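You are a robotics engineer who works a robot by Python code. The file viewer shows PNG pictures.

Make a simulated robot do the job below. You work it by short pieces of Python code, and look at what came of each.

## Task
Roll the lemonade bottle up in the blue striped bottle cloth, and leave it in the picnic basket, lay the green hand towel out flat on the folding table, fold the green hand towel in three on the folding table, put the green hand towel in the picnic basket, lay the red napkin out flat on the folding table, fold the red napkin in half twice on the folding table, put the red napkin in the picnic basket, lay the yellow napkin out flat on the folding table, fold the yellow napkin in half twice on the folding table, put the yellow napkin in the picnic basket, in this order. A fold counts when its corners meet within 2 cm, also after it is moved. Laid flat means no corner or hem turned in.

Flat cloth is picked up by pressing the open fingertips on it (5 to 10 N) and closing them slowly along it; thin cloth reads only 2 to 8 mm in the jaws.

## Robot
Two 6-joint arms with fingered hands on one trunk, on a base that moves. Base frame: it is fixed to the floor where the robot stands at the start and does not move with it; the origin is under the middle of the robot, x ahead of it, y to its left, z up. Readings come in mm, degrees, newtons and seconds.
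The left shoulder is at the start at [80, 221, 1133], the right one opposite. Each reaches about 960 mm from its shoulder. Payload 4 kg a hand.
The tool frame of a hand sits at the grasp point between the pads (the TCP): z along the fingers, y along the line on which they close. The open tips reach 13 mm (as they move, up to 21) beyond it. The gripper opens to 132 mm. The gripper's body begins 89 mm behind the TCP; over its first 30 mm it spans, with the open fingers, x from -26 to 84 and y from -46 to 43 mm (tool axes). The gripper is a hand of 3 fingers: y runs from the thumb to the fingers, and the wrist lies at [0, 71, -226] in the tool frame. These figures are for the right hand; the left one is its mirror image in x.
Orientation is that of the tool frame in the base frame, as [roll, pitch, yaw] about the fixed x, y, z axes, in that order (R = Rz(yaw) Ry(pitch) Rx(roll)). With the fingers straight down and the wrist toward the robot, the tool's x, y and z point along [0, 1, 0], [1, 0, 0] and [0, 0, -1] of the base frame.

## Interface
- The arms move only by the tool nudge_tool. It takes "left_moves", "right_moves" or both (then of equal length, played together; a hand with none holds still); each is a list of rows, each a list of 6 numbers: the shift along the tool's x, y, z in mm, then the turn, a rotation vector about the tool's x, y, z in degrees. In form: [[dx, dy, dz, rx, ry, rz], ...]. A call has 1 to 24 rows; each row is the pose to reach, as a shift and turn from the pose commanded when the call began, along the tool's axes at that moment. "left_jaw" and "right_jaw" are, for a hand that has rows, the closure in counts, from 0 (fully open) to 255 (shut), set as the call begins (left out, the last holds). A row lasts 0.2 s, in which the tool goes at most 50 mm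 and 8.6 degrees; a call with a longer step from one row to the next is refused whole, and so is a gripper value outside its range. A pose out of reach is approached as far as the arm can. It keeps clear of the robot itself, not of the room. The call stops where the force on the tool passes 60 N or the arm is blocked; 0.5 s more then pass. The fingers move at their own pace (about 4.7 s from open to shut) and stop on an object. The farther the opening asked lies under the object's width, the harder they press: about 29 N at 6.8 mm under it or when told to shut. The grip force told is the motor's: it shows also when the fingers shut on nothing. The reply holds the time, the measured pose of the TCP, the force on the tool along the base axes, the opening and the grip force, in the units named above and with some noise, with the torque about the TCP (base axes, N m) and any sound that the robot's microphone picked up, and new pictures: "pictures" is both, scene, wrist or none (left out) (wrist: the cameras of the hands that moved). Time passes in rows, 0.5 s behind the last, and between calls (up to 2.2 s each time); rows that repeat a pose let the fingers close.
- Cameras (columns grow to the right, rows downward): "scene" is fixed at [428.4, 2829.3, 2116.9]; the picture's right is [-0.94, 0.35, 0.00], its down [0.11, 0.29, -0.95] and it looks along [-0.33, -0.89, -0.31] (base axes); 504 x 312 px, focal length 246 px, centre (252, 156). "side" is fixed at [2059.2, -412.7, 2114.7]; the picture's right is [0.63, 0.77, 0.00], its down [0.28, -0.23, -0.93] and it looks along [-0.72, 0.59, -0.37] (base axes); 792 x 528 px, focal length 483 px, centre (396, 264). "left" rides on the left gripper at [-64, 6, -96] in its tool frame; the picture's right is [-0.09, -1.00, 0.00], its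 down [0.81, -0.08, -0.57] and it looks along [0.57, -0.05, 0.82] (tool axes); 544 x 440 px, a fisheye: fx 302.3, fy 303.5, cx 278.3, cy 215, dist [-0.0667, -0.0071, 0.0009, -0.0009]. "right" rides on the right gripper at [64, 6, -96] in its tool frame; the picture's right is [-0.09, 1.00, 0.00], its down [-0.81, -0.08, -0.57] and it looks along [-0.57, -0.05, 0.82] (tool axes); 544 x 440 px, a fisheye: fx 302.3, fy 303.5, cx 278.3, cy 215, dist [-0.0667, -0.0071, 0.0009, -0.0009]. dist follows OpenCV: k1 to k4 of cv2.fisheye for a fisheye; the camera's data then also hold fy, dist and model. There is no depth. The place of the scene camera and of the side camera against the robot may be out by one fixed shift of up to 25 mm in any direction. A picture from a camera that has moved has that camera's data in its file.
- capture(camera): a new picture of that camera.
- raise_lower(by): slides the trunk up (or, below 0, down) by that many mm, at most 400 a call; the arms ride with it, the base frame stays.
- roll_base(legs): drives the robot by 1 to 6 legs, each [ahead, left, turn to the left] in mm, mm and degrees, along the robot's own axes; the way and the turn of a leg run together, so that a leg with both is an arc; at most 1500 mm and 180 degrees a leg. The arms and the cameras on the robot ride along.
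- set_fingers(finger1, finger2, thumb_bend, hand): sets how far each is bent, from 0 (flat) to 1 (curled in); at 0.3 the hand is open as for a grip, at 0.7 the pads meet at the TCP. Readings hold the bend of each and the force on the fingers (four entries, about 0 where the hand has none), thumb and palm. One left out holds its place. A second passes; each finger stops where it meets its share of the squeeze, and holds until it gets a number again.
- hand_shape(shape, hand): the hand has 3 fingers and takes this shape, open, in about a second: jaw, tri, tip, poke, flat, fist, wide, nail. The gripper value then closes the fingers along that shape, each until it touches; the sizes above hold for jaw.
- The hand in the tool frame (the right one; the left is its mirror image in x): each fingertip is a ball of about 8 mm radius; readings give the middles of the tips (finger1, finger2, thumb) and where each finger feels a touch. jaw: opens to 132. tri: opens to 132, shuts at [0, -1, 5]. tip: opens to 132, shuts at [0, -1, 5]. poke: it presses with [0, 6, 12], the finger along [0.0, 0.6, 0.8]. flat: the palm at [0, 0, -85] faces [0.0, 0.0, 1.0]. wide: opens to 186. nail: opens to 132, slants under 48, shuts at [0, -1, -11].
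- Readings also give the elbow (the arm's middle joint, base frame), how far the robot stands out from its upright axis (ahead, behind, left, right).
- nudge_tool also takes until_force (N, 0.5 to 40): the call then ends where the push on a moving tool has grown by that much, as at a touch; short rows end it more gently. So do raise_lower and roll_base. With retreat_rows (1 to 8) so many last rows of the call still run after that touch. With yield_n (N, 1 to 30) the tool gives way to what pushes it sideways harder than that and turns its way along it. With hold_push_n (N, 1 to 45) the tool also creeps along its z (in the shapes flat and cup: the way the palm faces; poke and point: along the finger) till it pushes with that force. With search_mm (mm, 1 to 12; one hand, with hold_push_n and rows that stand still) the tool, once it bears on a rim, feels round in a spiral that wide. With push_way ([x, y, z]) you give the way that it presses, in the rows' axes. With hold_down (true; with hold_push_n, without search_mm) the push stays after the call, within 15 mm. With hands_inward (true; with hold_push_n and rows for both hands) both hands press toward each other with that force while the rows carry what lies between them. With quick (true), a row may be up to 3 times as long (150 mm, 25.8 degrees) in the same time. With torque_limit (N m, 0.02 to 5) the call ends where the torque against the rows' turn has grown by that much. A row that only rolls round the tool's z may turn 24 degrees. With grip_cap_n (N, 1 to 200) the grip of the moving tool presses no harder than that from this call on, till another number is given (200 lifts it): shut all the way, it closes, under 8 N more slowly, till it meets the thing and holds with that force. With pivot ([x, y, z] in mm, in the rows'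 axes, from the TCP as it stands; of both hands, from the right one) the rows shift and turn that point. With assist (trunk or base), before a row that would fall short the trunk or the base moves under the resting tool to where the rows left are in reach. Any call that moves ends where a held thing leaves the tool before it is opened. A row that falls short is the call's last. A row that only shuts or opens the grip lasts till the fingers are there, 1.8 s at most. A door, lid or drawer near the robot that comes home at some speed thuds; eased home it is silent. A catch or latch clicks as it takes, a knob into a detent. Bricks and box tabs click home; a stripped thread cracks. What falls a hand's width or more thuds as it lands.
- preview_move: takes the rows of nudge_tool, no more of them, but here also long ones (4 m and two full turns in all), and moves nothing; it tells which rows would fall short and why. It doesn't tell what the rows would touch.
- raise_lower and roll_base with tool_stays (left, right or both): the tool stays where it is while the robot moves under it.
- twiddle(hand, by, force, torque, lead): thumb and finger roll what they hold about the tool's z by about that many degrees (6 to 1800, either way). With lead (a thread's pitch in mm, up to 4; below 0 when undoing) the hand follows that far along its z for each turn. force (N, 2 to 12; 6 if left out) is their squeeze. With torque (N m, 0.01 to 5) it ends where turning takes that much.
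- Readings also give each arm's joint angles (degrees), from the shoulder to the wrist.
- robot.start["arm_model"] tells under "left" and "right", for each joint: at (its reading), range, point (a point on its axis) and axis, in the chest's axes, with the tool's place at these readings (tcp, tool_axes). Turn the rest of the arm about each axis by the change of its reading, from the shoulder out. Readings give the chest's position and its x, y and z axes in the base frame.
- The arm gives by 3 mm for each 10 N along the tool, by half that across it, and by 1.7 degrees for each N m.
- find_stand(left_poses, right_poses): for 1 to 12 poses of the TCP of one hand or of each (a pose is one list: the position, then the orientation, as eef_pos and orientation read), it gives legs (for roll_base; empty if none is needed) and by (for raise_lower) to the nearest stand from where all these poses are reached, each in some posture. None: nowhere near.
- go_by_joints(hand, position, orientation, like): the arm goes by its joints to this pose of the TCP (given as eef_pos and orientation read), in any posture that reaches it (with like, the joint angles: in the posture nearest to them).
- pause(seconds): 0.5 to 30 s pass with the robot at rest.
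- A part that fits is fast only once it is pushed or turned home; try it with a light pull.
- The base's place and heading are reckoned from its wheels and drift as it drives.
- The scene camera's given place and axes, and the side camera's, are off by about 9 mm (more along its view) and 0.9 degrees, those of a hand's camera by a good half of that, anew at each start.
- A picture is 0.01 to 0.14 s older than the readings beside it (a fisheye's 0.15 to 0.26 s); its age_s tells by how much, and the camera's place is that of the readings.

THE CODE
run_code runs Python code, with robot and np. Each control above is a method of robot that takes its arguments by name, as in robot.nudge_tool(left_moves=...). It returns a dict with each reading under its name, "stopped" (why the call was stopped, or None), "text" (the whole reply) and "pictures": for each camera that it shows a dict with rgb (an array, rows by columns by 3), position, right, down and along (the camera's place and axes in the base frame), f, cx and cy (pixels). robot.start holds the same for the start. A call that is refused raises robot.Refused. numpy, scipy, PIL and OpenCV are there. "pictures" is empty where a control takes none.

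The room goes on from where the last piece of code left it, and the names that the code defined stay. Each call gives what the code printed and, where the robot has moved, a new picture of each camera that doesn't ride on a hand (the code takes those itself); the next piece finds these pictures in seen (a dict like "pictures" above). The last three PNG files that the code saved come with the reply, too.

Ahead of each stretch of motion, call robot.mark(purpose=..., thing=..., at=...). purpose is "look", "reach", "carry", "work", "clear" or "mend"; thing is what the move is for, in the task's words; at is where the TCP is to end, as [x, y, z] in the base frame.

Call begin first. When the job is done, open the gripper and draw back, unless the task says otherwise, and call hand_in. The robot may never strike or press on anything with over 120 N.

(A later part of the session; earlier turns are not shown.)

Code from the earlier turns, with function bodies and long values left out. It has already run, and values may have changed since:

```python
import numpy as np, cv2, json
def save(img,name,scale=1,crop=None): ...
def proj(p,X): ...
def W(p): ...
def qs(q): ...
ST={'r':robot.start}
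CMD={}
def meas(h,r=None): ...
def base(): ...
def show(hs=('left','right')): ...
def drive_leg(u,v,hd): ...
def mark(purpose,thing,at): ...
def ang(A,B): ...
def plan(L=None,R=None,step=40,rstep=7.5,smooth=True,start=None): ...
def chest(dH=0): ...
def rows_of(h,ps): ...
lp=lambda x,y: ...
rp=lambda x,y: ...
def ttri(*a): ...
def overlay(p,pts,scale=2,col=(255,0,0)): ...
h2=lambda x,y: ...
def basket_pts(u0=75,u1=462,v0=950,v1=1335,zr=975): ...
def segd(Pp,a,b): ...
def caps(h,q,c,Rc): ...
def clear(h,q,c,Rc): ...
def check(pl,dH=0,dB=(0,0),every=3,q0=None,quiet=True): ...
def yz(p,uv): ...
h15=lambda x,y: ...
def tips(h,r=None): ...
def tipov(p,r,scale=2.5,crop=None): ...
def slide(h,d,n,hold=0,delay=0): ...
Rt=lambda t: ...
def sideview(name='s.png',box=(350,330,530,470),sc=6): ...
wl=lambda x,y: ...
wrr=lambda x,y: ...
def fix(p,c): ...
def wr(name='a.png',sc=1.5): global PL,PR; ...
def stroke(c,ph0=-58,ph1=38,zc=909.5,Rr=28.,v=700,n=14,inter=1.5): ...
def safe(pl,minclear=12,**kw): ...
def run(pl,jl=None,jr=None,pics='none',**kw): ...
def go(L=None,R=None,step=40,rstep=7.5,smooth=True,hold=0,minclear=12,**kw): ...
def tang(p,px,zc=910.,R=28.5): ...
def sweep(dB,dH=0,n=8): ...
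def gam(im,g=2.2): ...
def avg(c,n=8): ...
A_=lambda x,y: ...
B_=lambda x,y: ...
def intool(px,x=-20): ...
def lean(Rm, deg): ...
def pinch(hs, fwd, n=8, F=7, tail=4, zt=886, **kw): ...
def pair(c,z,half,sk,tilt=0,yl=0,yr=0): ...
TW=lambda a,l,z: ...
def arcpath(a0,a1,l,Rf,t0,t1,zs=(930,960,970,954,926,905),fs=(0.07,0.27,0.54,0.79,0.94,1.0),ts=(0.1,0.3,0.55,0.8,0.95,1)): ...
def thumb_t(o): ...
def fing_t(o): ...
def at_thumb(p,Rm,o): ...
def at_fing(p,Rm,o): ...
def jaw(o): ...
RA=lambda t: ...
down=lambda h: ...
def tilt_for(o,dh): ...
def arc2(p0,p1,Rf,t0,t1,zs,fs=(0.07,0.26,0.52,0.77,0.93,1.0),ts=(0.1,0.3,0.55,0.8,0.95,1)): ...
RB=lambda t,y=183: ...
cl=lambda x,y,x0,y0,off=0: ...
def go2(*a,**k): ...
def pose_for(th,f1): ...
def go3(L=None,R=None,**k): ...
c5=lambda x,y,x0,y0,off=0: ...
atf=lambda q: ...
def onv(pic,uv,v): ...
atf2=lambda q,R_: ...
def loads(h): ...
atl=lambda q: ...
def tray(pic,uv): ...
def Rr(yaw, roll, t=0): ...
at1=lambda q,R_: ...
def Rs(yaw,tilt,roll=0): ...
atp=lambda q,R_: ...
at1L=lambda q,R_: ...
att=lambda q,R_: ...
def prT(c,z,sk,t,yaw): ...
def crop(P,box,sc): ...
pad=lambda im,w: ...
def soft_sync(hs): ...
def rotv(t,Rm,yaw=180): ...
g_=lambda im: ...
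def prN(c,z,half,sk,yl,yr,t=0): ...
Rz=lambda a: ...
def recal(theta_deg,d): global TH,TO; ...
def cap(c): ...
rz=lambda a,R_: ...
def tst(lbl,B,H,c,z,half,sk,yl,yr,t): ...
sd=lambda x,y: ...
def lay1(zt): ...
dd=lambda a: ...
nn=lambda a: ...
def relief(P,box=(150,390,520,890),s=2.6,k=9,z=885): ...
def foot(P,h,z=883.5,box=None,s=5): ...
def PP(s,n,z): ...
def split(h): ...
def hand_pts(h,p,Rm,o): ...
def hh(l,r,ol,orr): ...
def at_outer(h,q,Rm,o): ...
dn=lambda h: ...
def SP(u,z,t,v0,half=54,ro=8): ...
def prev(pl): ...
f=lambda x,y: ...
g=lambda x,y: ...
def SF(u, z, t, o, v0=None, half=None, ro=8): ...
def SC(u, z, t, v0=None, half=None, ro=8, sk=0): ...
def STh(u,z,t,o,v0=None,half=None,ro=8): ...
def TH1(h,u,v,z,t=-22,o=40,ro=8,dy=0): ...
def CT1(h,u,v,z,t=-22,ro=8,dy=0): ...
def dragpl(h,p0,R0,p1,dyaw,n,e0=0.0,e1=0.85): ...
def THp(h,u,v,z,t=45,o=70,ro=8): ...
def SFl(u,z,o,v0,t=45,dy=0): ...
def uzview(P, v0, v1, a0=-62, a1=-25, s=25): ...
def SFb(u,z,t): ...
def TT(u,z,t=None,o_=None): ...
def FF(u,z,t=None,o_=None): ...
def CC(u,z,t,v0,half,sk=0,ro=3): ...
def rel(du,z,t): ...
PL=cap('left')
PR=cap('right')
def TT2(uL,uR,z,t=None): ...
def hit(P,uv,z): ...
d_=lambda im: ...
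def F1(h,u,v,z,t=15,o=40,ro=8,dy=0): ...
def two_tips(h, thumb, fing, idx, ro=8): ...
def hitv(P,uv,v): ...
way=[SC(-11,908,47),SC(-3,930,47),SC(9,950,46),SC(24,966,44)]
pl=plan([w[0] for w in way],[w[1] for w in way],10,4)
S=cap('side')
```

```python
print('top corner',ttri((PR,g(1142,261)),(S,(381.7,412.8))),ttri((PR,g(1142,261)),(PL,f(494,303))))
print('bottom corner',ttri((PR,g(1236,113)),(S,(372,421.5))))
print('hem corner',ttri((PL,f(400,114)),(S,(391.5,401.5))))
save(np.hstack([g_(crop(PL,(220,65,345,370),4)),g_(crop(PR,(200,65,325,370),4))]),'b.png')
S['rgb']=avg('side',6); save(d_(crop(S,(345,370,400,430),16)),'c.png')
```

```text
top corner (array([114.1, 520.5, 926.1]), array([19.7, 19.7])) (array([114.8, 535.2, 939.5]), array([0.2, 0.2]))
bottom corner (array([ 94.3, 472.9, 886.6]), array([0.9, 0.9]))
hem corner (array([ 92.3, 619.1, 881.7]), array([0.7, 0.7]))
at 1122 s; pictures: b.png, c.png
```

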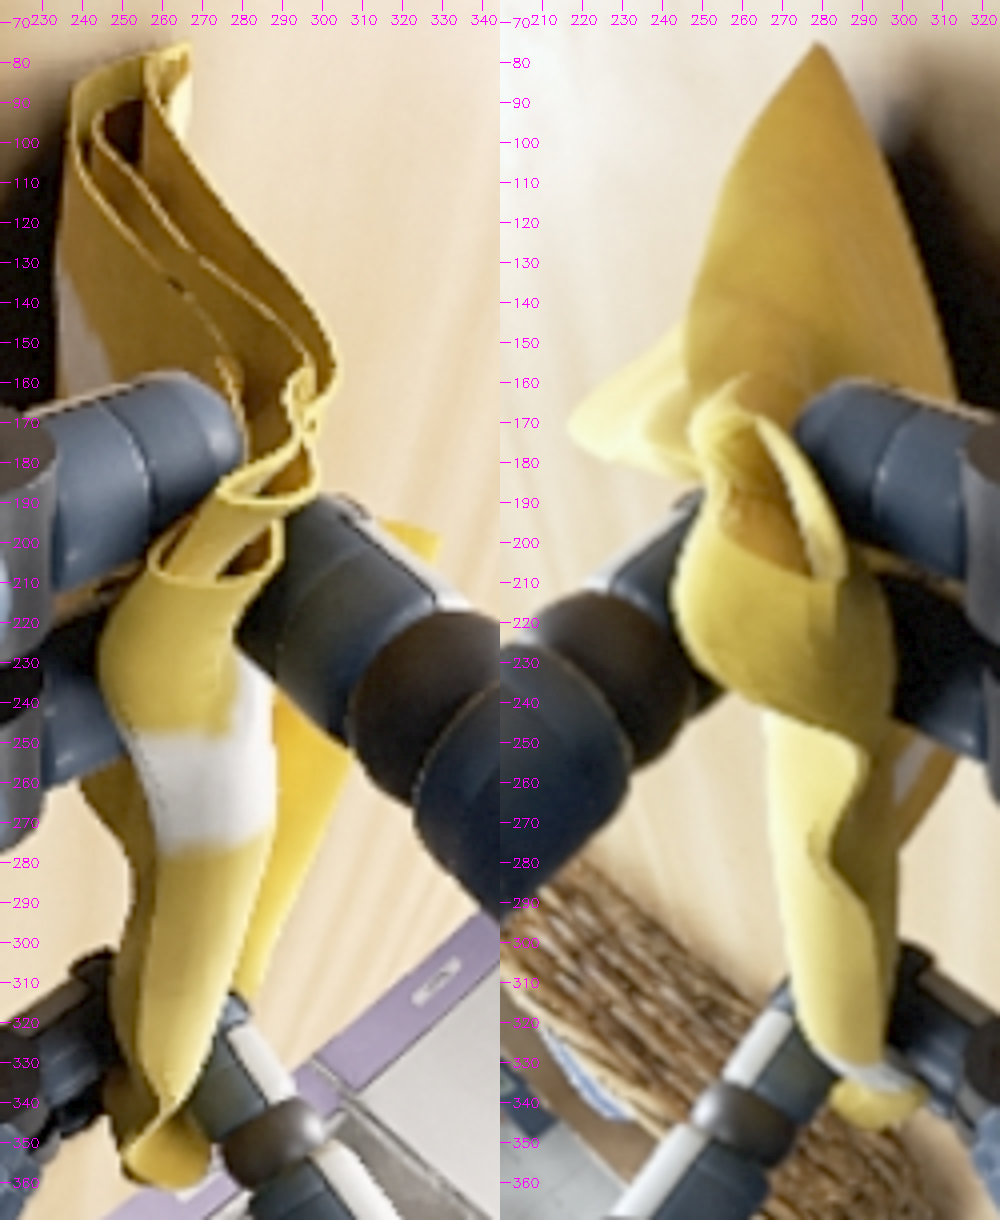

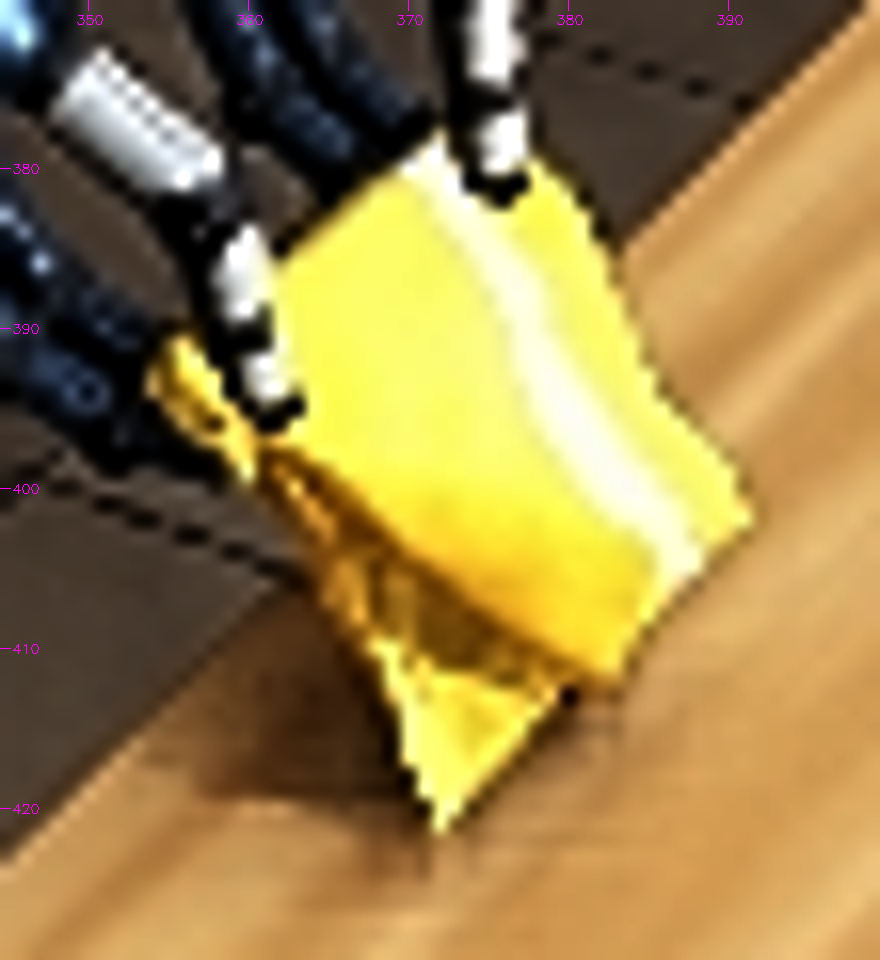

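```python
p,Rm=CMD['right']; fm=p+Rm@[0,8,5]; print(fm.round(1))
pl={'right':[(fm-Rm@[0,oo/2+8,5],Rm) for oo in (12,19,25,30,30,30)]}
safe(pl,-30)
mark('mend','yellow napkin',pl['right'][-1][0])
try: run(pl,jr=jaw(30))
except RuntimeError as e: print(e)
show(); wr('a.png',1.5)
S=cap('side'); S['rgb']=avg('side',6); save(d_(crop(S,(345,370,400,430),16)),'c.png')
```

```text
[ 18.2 495.3 960.4]
right rows 6 worst 0.0@3 maxjump 2 end [-60, -35, 115, -90, -53, -76] clear 132 hand/table
  arm-arm 42 hand/hand
left p [ 20.4 600.9 970.2] z [0.69, -0.14, -0.71] yaw -180 F [1.7 0.6 1.2] open 0.0 grip 13.6 ff [0.0, 0.0, 0.0, 0.0, 0.1, 0.1] q [-68, -33, 113, -89, -61, -76]
right p [ 31.4 494.6 979.8] z [0.69, 0.14, -0.71] yaw -180 F [-0.  -0.8 -2.7] open 31.0 grip 0.0 ff [0.1, 0.0, 0.1, 0.1, 0.1, 0.1] q [-60, -35, 116, -90, -54, -76]
  >> ["right joints allow a turn about the tool's z of: [300.0, -40.0]", 'stops so far: 1']
at 1124 s; pictures: scene, side, a.png, c.png
```

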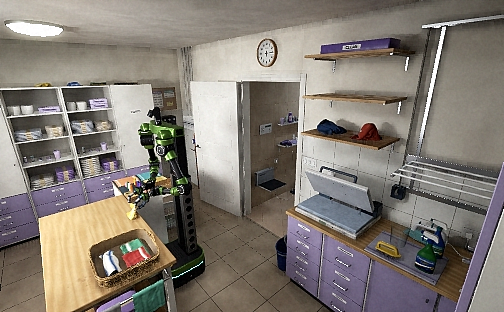

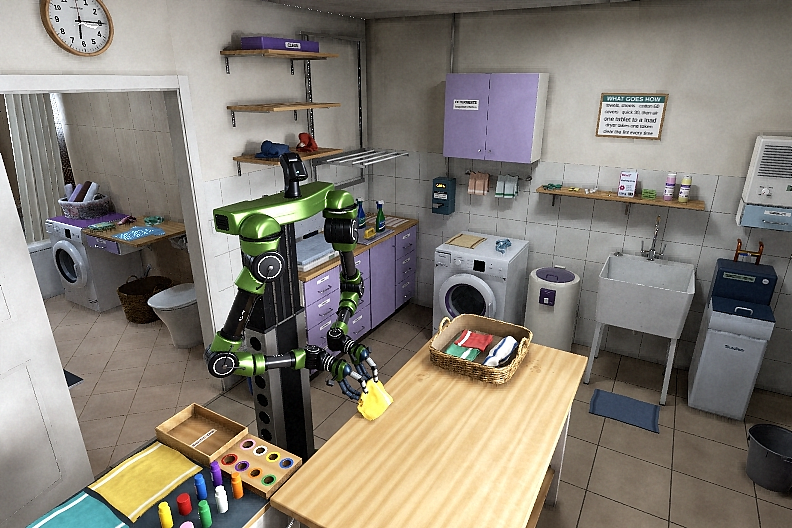

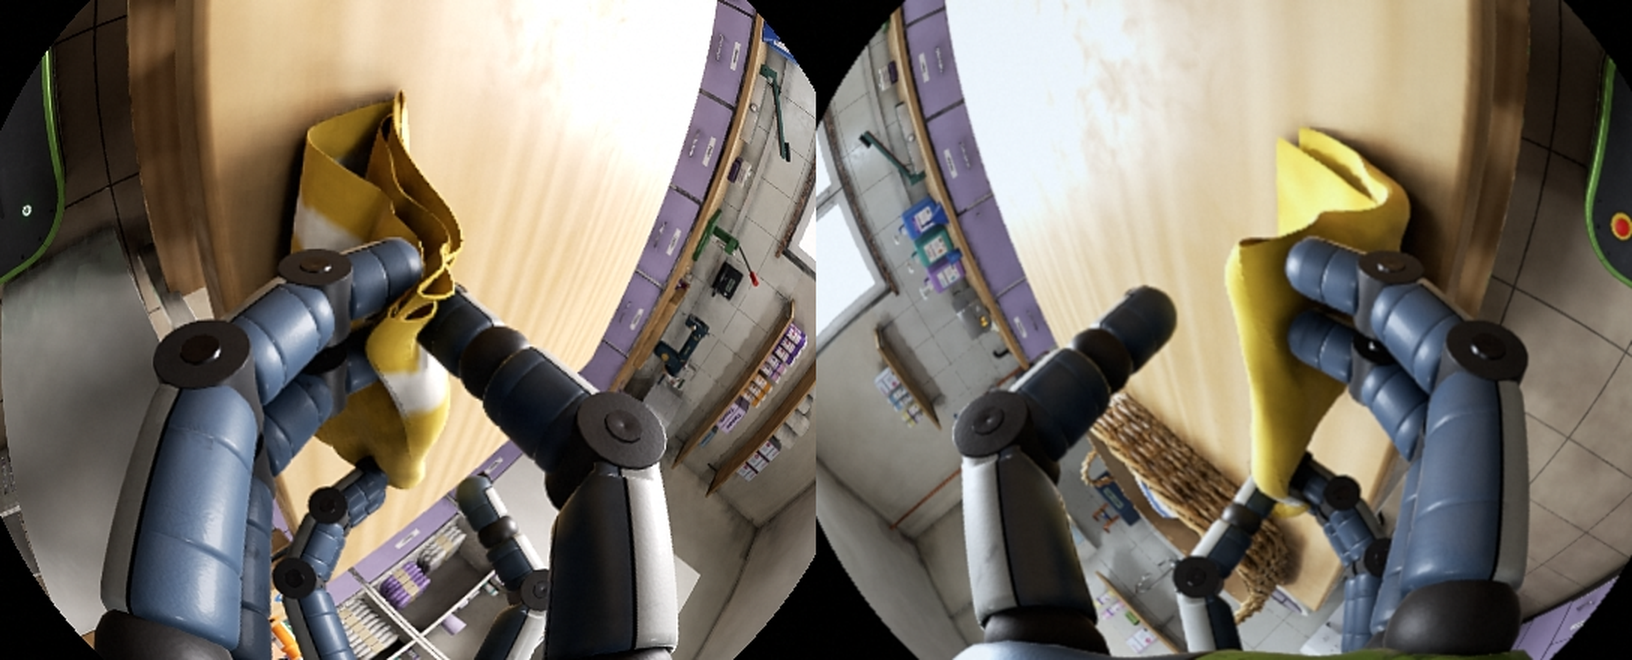

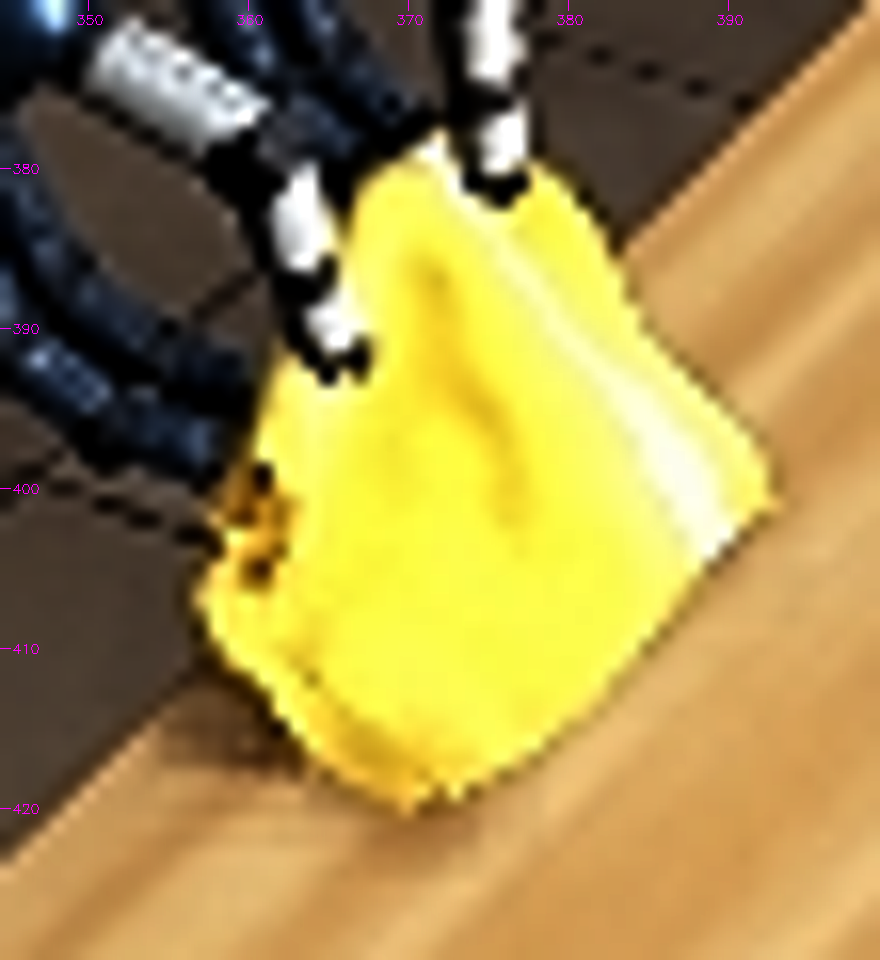

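```python
print('loop end',ttri((PR,g(1240,243)),(PL,f(408,488))),ttri((PR,g(1240,243)),(S,(359.5,399))))
print('top corner',ttri((PR,g(1277,137)),(S,(373,419.5))),[hit(PR,g(1277,137),z) for z in (884,888)])
print('bottom corner',ttri((PR,g(1299,130)),(S,(370,420))),[hit(PR,g(1299,130),z) for z in (884,888)])
print('knee',ttri((PR,g(1410,205)),(S,(356.5,407))), ttri((PR,g(1400,200)),(PL,f(325,445))))
print('hem corner',ttri((PL,f(402,90)),(S,(393,401))))
print(tips('right').round(1))
save(np.hstack([g_(crop(PL,(185,50,325,350),4)),g_(crop(PR,(260,60,410,360),4))]),'b.png')
```

```text
loop end (array([ 36.1, 479. , 969.2]), array([0.4, 0.4])) (array([ 36.5, 477.3, 967.1]), array([2.9, 2.9]))
top corner (array([ 90.8, 485.3, 885.9]), array([0.9, 0.9])) [array([ 93.1, 487.1, 884. ]), array([ 89.8, 485.2, 888. ])]
bottom corner (array([ 80.4, 480.4, 882.7]), array([1., 1.])) [array([ 80.1, 480.8, 884. ]), array([ 77.2, 479.1, 888. ])]
knee (array([ 13.7, 484.9, 911.9]), array([0.9, 0.9])) (array([ 16.2, 478.4, 922.8]), array([3.3, 3.3]))
hem corner (array([ 94. , 629.8, 878.3]), array([0.3, 0.3]))
[[ 20.4 483.2 958.8]
 [ 17.2 507.9 961.1]
 [ 51.3 494.5 994.6]]
at 1124 s; pictures: b.png
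```

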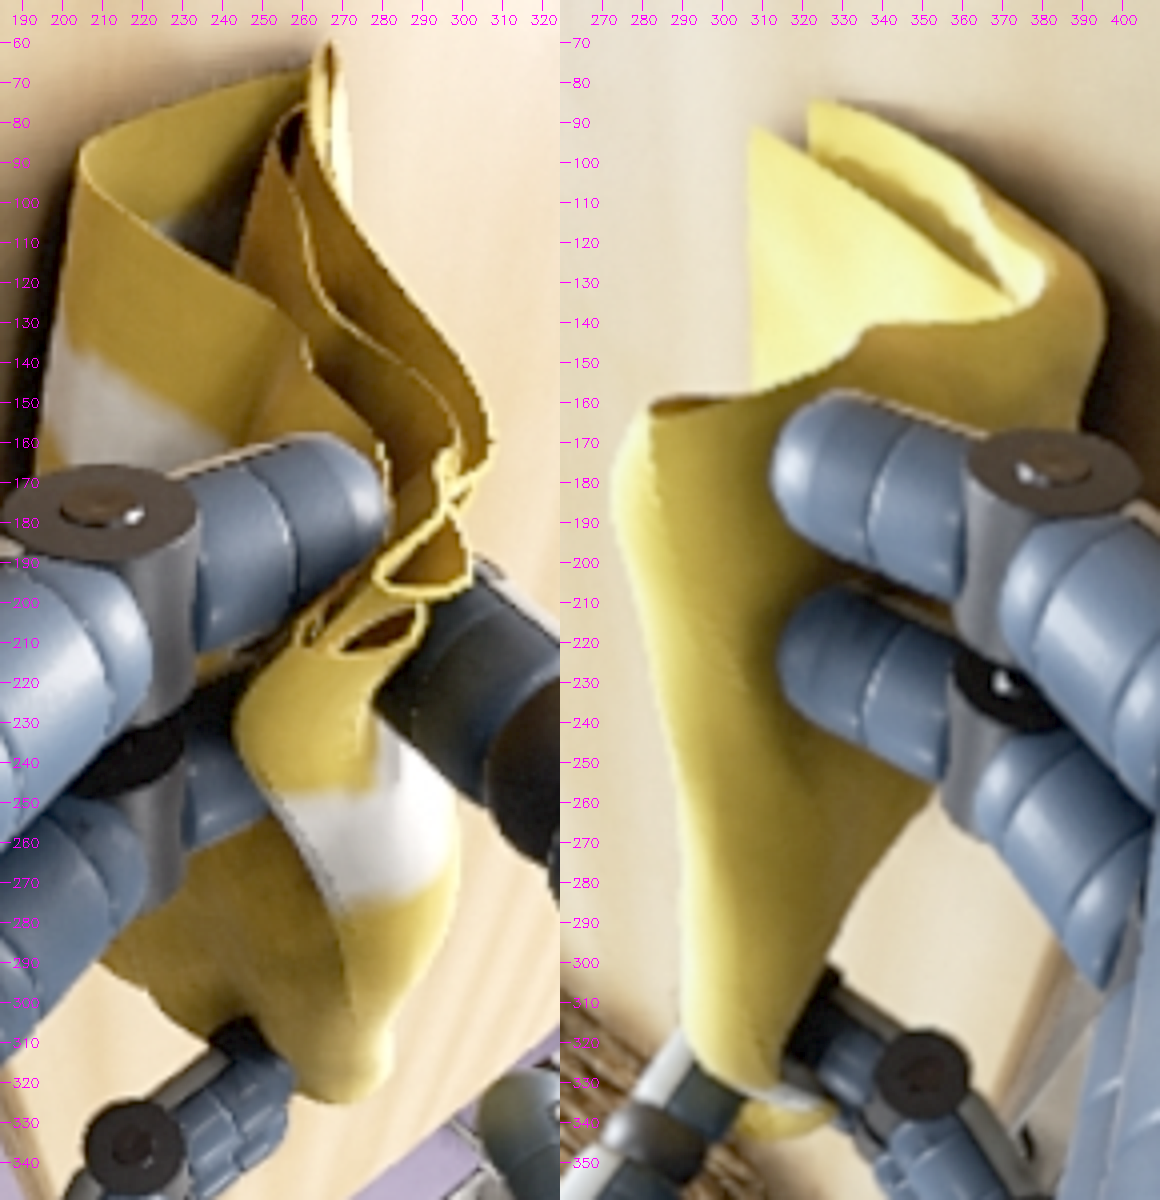

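```python
way=[F1('right',16,497,955,28,31,8),F1('right',14,498.5,949,14,31,8),F1('right',13,499,945.5,5,31,8)]
pl=plan(None,way,8,5)
safe(pl,-30)
for p,Rm in pl['right']: print((p+Rm@[0,23.5,5]).round(1),(p+Rm@[0,-24.5,4]).round(1))
prev(pl)
```

```text
right rows 8 worst 0.0@7 maxjump 10 end [-34, -23, 122, -21, -58, -139] clear 136 hand/table
  arm-arm 44 hand/hand
[ 17.2 495.8 958.7] [ 53.8 495.7 989.7]
[ 16.4 496.3 957.1] [ 55.6 496.2 984.9]
[ 15.7 496.8 955.4] [ 57.  496.7 979.8]
[ 14.9 497.4 953.6] [ 58.2 497.2 974.4]
[ 14.2 497.9 951.5] [ 59.1 497.8 968.5]
[ 13.6 498.4 949.4] [ 59.7 498.3 962.5]
[ 13.  498.7 947.5] [ 60.1 498.6 956.7]
[ 12.5 499.  945.7] [ 60.2 498.8 950.8]
every row is in reach
right fingertips at the last pose, as now bent (base frame): [[769.0, 486.0, 944.0], [759.0, 508.0, 947.0], [806.0, 516.0, 951.0]]
at 1124 s; pictures: scene, side
```

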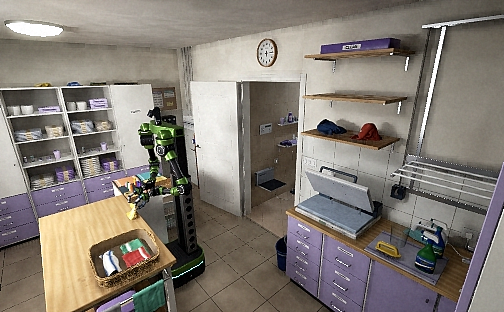

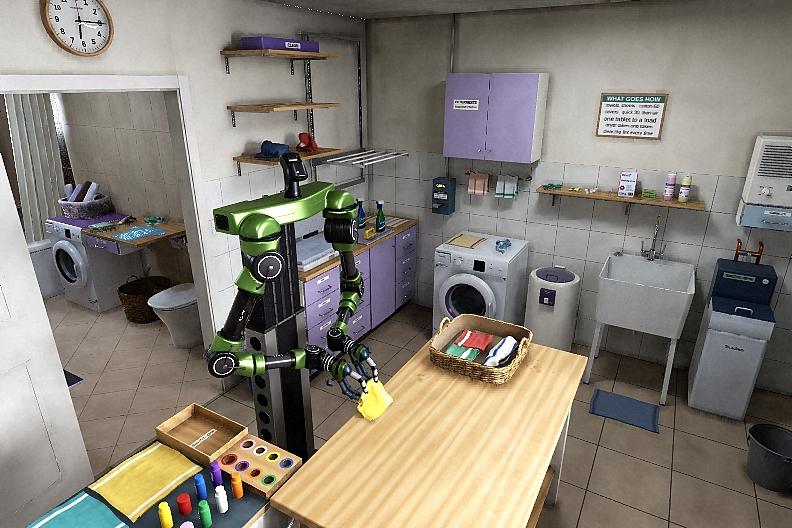

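```python
mark('mend','yellow napkin',pl['right'][-1][0])
run(pl); show(('right',)); print(tips('right').round(1)); wr('a.png',1.5)
S=cap('side'); S['rgb']=avg('side',6); save(d_(crop(S,(345,370,400,430),16)),'c.png')
```

```text
right p [ 36.1 498.4 953.5] z [0.09, 0.14, -0.99] yaw -180 F [ 0.1 -1.   0. ] open 31.0 grip 0.1 ff [0.1, 0.1, 0.1, 0.0, 0.0, 0.0] q [-34, -23, 122, -21, -58, -139]
  >> ["right joints allow a turn about the tool's z of: [80.0, -20.0]", 'stops so far: 1']
[[ 14.4 487.  944.1]
 [ 13.2 511.7 947.9]
 [ 60.9 498.4 952.6]]
at 1126 s; pictures: scene, side, a.png, c.png
```

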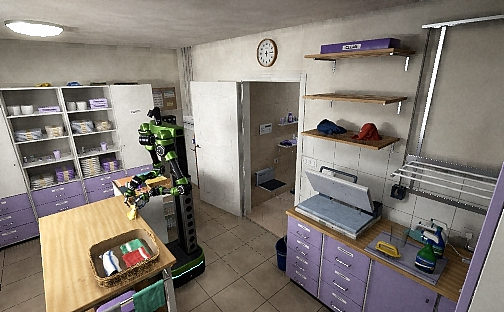

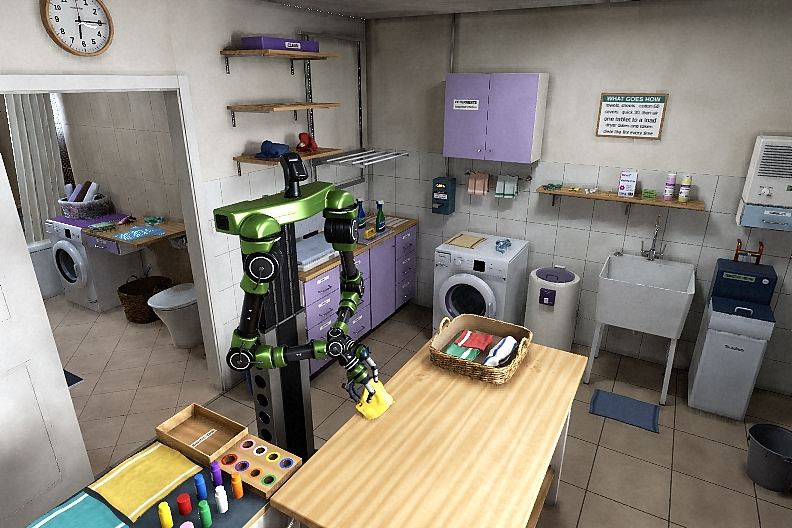

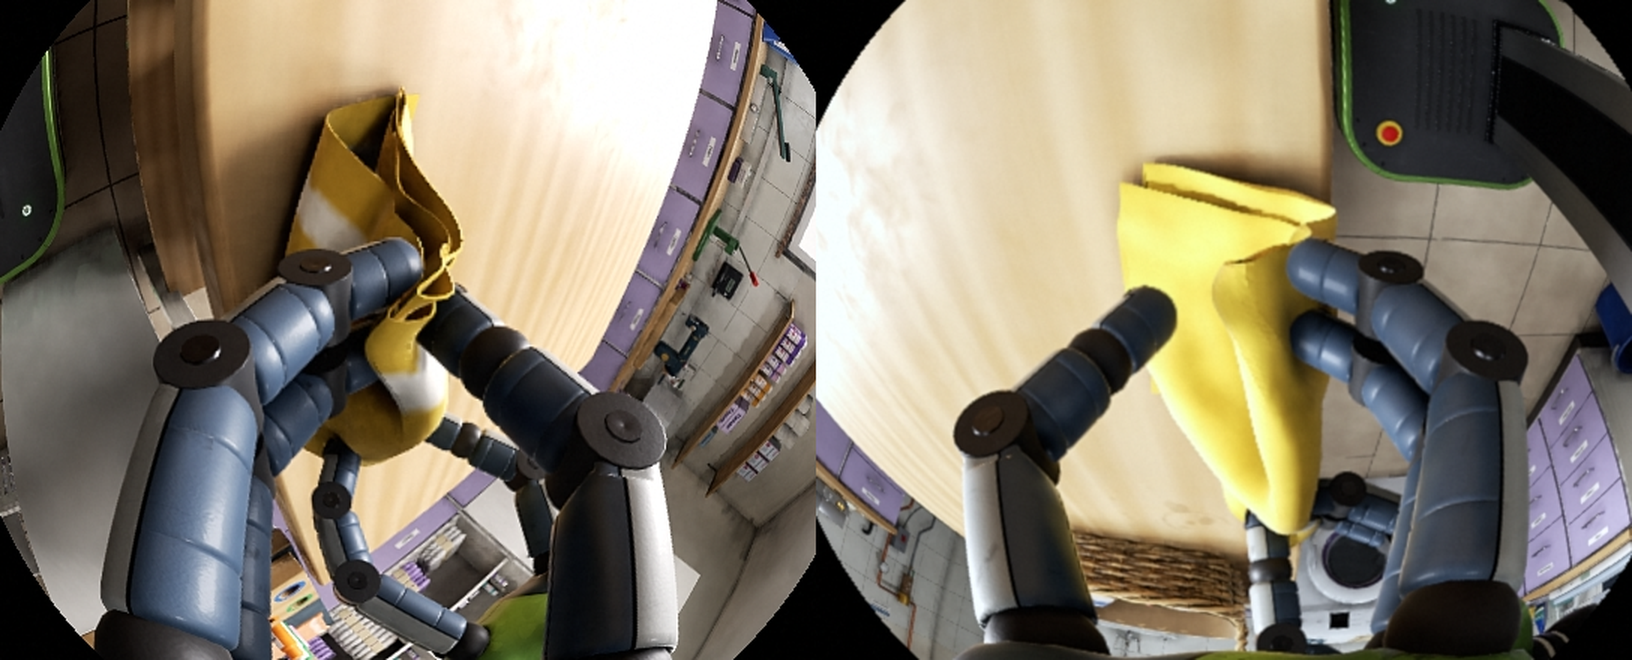

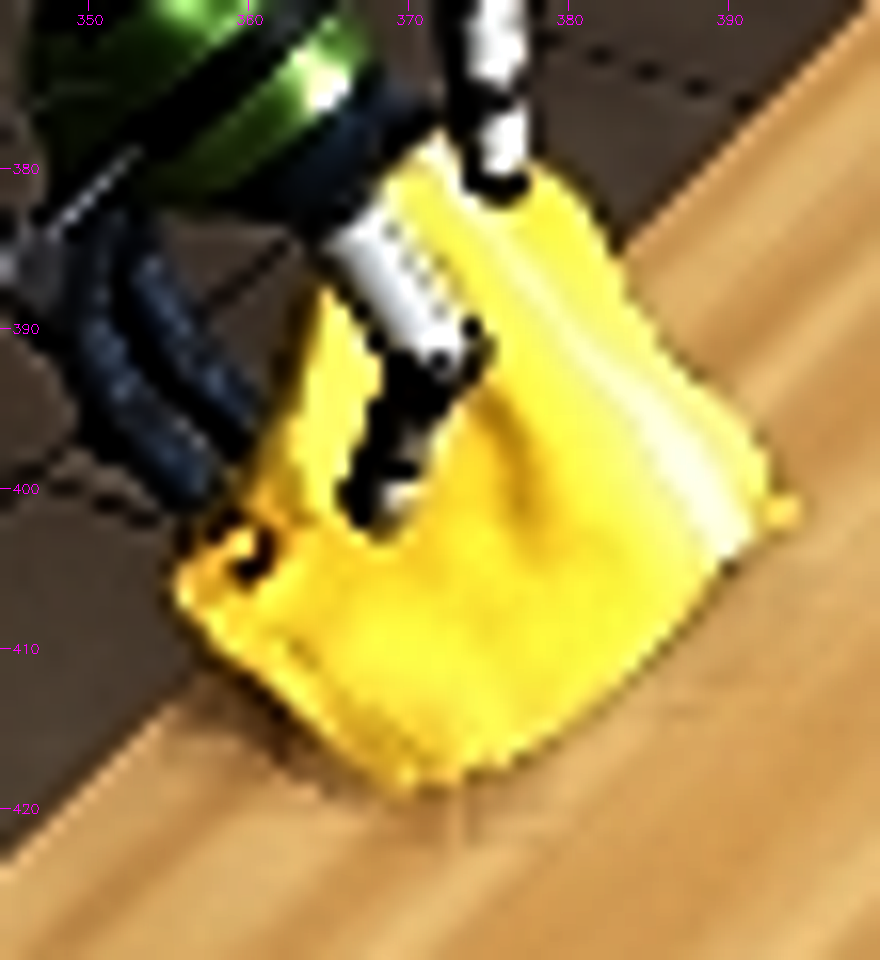

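```python
print('loop end',ttri((PR,g(1226,263)),(S,(360.5,404))),[hitv(PR,g(1226,263),v) for v in (478,481,484,487)])
print('edge',[[hitv(PR,g(*q),v) for v in (480,485)] for q in [(1262,252),(1300,238),(1333,212)]])
print('knee',ttri((PR,g(1335,213)),(S,(355,406))))
print('crest',ttri((PR,g(1215,295)),(PL,f(372,466))))
print('corners',[hit(PR,g(1120,183),z) for z in (885,889)],[hit(PR,g(1143,164),z) for z in (884,888)])
save(np.hstack([g_(crop(PL,(185,220,345,340),4)),g_(crop(PR,(210,120,370,240),4))]),'b.png')
```

```text
loop end (array([ 36.6, 486. , 939.5]), array([4.5, 4.5])) [array([ 35.2, 478. , 957.7]), array([ 35.9, 481. , 953.6]), array([ 36.6, 484. , 949.5]), array([ 37.3, 487. , 945.4])]
edge [[array([ 27.3, 480. , 950.7]), array([ 27.7, 485. , 943.6])], [array([ 17.8, 480. , 944.7]), array([ 17.5, 485. , 937. ])], [array([  8. , 480. , 931.3]), array([  6.9, 485. , 922.6])]]
knee (array([  4.1, 491.5, 910. ]), array([1.2, 1.2]))
crest (array([ 33.5, 487.9, 953.6]), array([6.3, 6.3]))
corners [array([ 86.2, 489.4, 885. ]), array([ 84.6, 487.5, 889. ])] [array([ 75.4, 482.5, 884. ]), array([ 74. , 480.8, 888. ])]
at 1126 s; pictures: b.png
```

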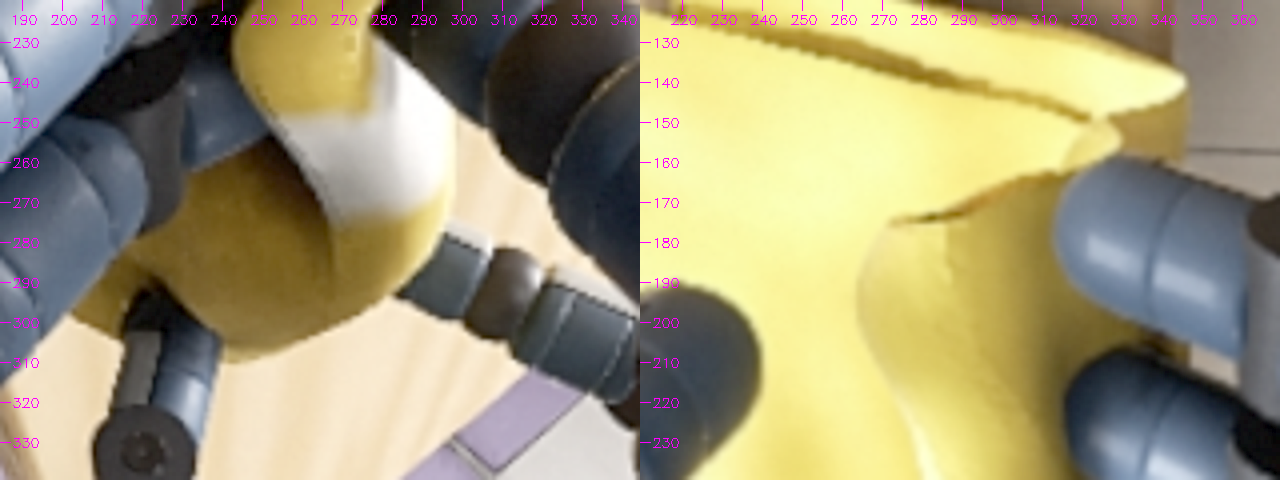

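```python
way=[F1('right',9,501,946.5,-8,31,12),F1('right',6,505,943,-28,31,18)]
pl=plan(None,way,8,5)
safe(pl,-30)
for p,Rm in pl['right']: print((p+Rm@[0,23.5,5]).round(1),(p+Rm@[0,-24.5,4]).round(1))
mark('mend','yellow napkin',pl['right'][-1][0])
run(pl); show(('right',)); print(tips('right').round(1)); wr('a.png',1.5)
S=cap('side'); S['rgb']=avg('side',6); save(d_(crop(S,(345,370,400,430),16)),'c.png')
```

```text
right rows 7 worst 0.0@0 maxjump 7 end [-17, -8, 108, 9, -83, -153] clear 103 hand/table
  arm-arm 70 hand/hand
[ 10.9 499.7 946.3] [ 58.9 499.4 947.5]
[  9.5 500.4 946.7] [ 57.4 500.1 944. ]
[  8.3 501.2 946.8] [ 55.8 500.9 940.1]
[  7.3 502.1 946.5] [ 54.1 501.7 936. ]
[  6.5 503.  945.8] [ 52.4 502.5 931.5]
[  6.  504.  944.8] [ 50.5 503.5 926.7]
[  5.6 504.9 943.4] [ 48.5 504.6 921.7]
right p [ 28.9 503.3 936.6] z [-0.45, 0.31, -0.84] yaw -180 F [-0.3  1.   0.9] open 31.0 grip 0.1 ff [0.0, 0.0, 0.1, 0.1, 0.1, 0.1] q [-17, -8, 108, 10, -83, -153]
  >> ["right joints allow a turn about the tool's z of: [60.0, -10.0]", 'stops so far: 1']
[[  4.7 493.4 939. ]
 [  7.9 517.  946.6]
 [ 49.2 503.9 922.3]]
at 1128 s; pictures: scene, side, a.png, c.png
```

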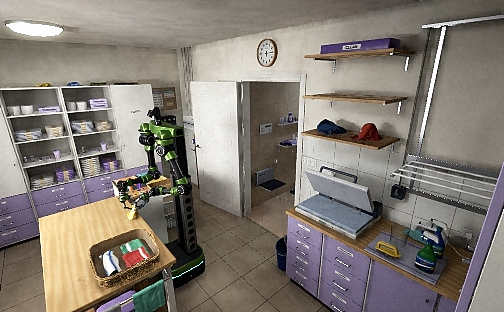

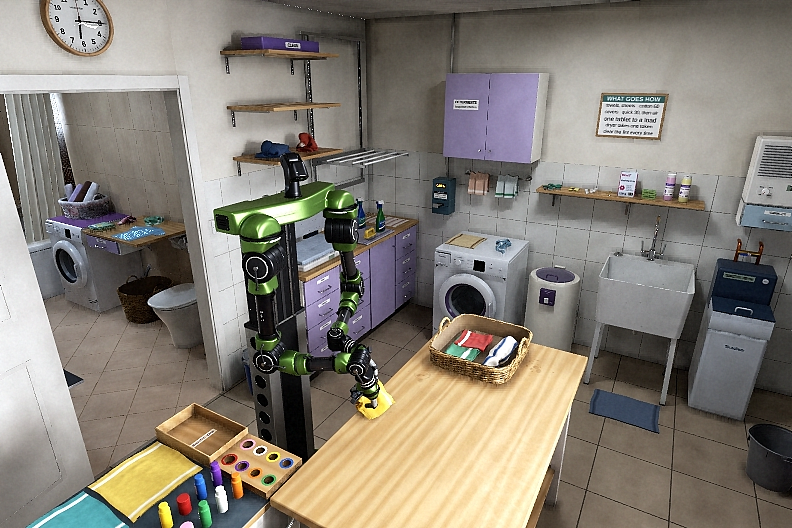

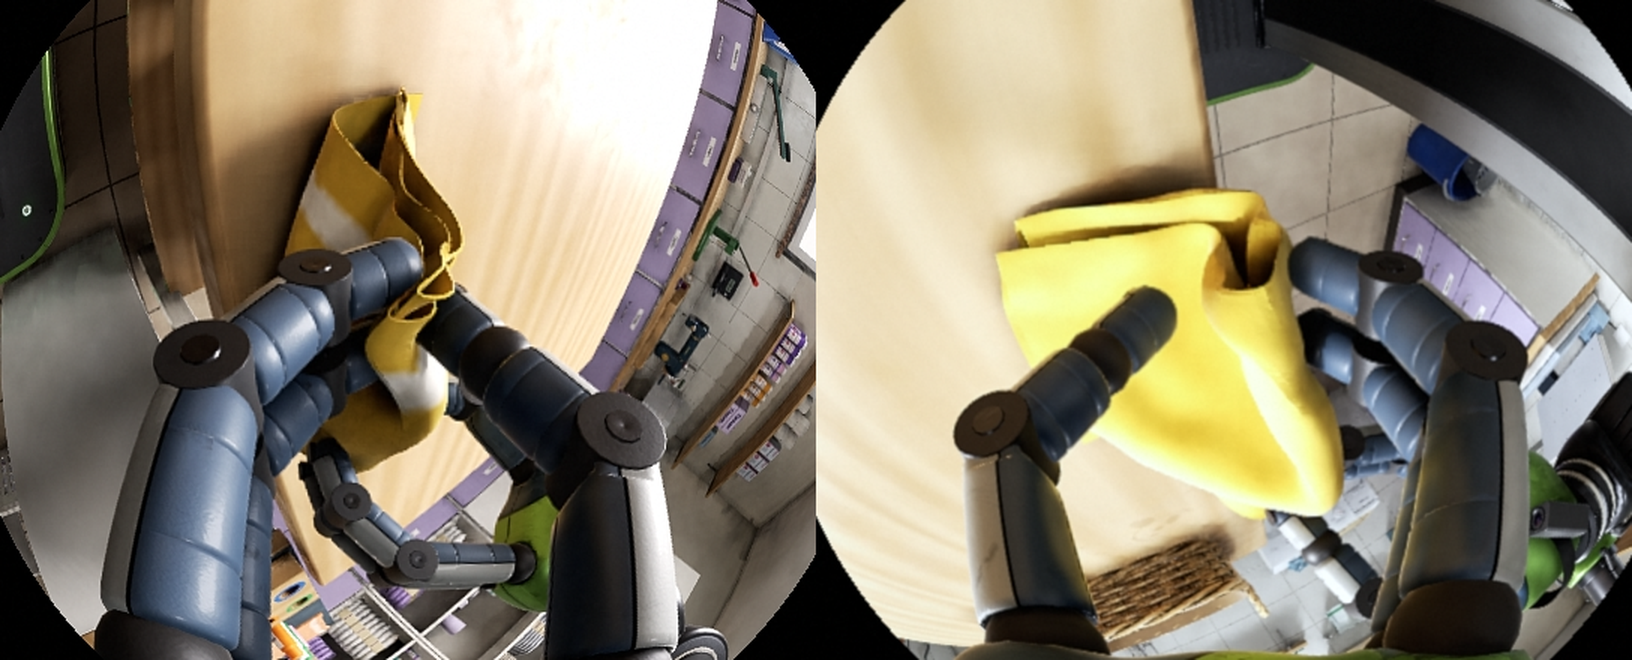

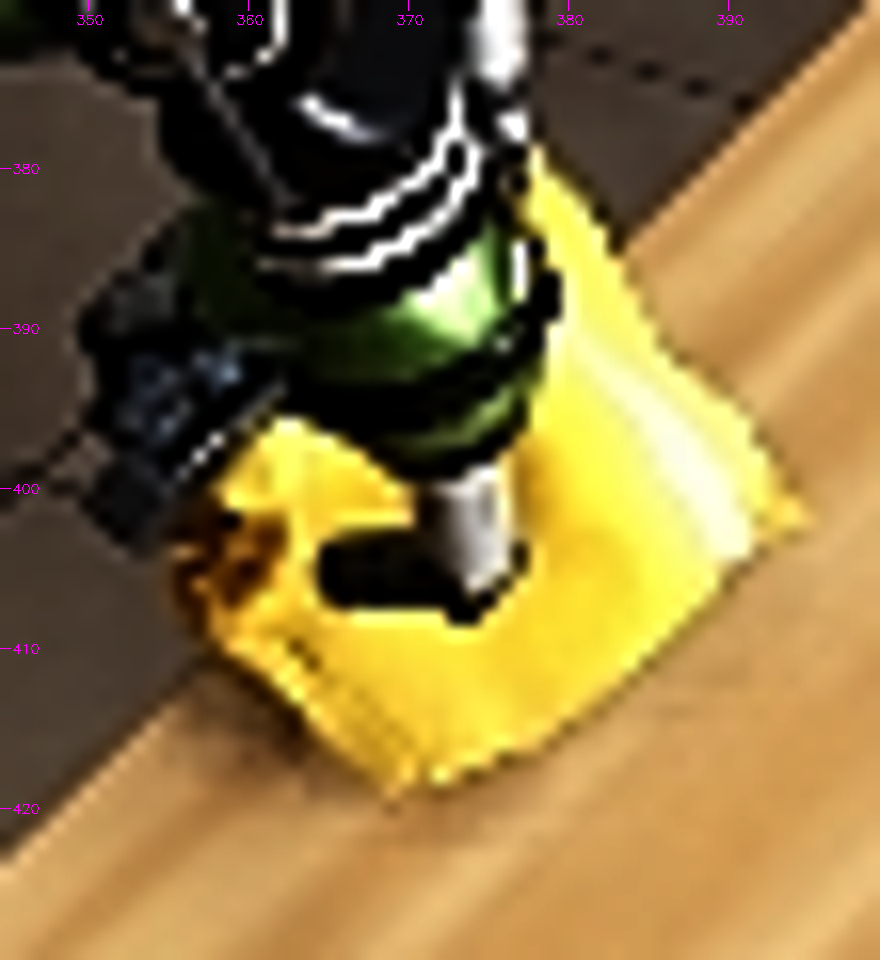

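```python
p,Rm=meas('right')
tl=lambda X:(Rm.T@(np.array(X)-p)).round(1)
X,e=ttri((PR,g(1235,291)),(S,(360.5,402))); print(X,e,tl(X))
for v in (480,484,488,492):
    X=hitv(PR,g(1235,291),v); print(v,X,tl(X))
print('knee top',[ (hitv(PR,g(1218,232),v),tl(hitv(PR,g(1218,232),v))) for v in (488,494)])
print('knee bottom',[ (hitv(PR,g(1262,200),v),tl(hitv(PR,g(1262,200),v))) for v in (482,488)])
print('corners',[hit(PR,g(998,252),z) for z in (885,889)],[hit(PR,g(1015,222),z) for z in (884,888)])
save(np.hstack([g_(crop(PL,(185,220,345,340),4)),g_(crop(PR,(210,120,370,240),4))]),'b.png')
```

```text
[ 26.9 494.9 935.4] [0.5 0.5] [ 8.6  1.2 -0.7]
480 [ 32.1 480.  947.6] [ 18.7   2.5 -17.9]
484 [ 30.7 484.  944.5] [ 16.    2.2 -13.4]
488 [ 29.3 488.  941.4] [13.2  2.  -8.9]
492 [ 27.9 492.  938.3] [10.5  1.8 -4.5]
knee top [(array([ 22.9, 488. , 921. ]), array([19.7, -2. , 11. ])), (array([ 20.3, 494. , 914.8]), array([16.1, -2.6, 19.3]))]
knee bottom [(array([  9.8, 482. , 922.6]), array([26.9, 10.3, 13.7])), (array([  6., 488., 916.]), array([23.5, 10.5, 22.8]))]
corners [array([ 82.7, 488.1, 885. ]), array([ 81.9, 485.4, 889. ])] [array([ 73.4, 481.7, 884. ]), array([ 72.9, 479.2, 888. ])]
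at 1128 s; pictures: b.png
```

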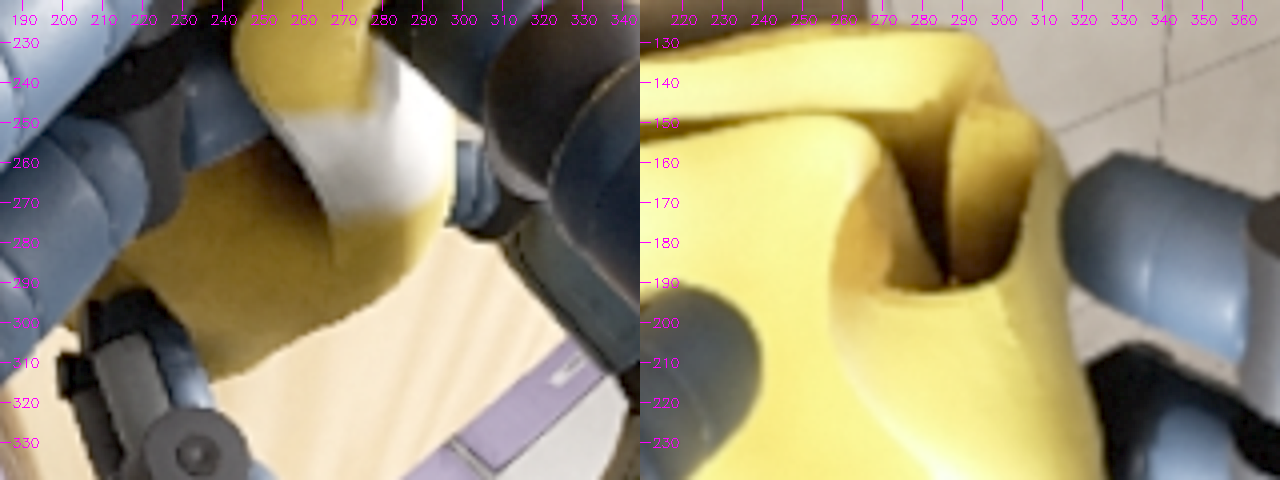

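```python
PL['rgb']=avg('left',5)
im=g_(crop(PL,(190,260,310,340),10))
for v in (472,476,480,484,488,492,496):
    X=hitv(PR,g(1235,291),v); uv=proj(PL,W(X)[None])[0]; q=(int((uv[0]-190+0.5)*10),int((uv[1]-260+0.5)*10))
    cv2.circle(im,q,5,(255,0,0),-1); cv2.putText(im,str(v),(q[0]+8,q[1]+4),0,0.5,(255,0,0),1)
for t in tips('right'):
    uv=proj(PL,W(t)[None])[0]; cv2.circle(im,(int((uv[0]-190+0.5)*10),int((uv[1]-260+0.5)*10)),5,(0,255,0),-1)
save(im,'b.png')
```

```text
at 1128 s; pictures: b.png
```

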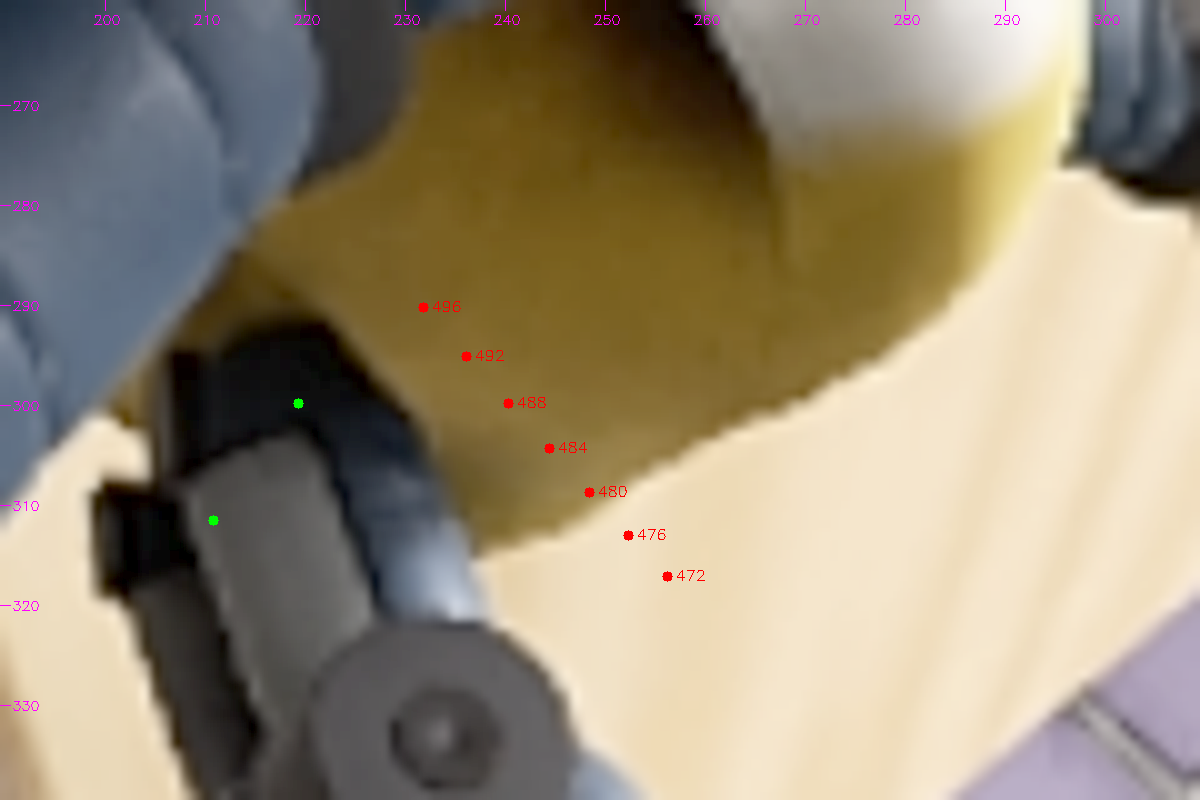

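```python
PR['rgb']=avg('right',6)
save(d_(crop(PR,(110,110,340,220),7)),'b.png')
```

```text
at 1128 s; pictures: b.png
```

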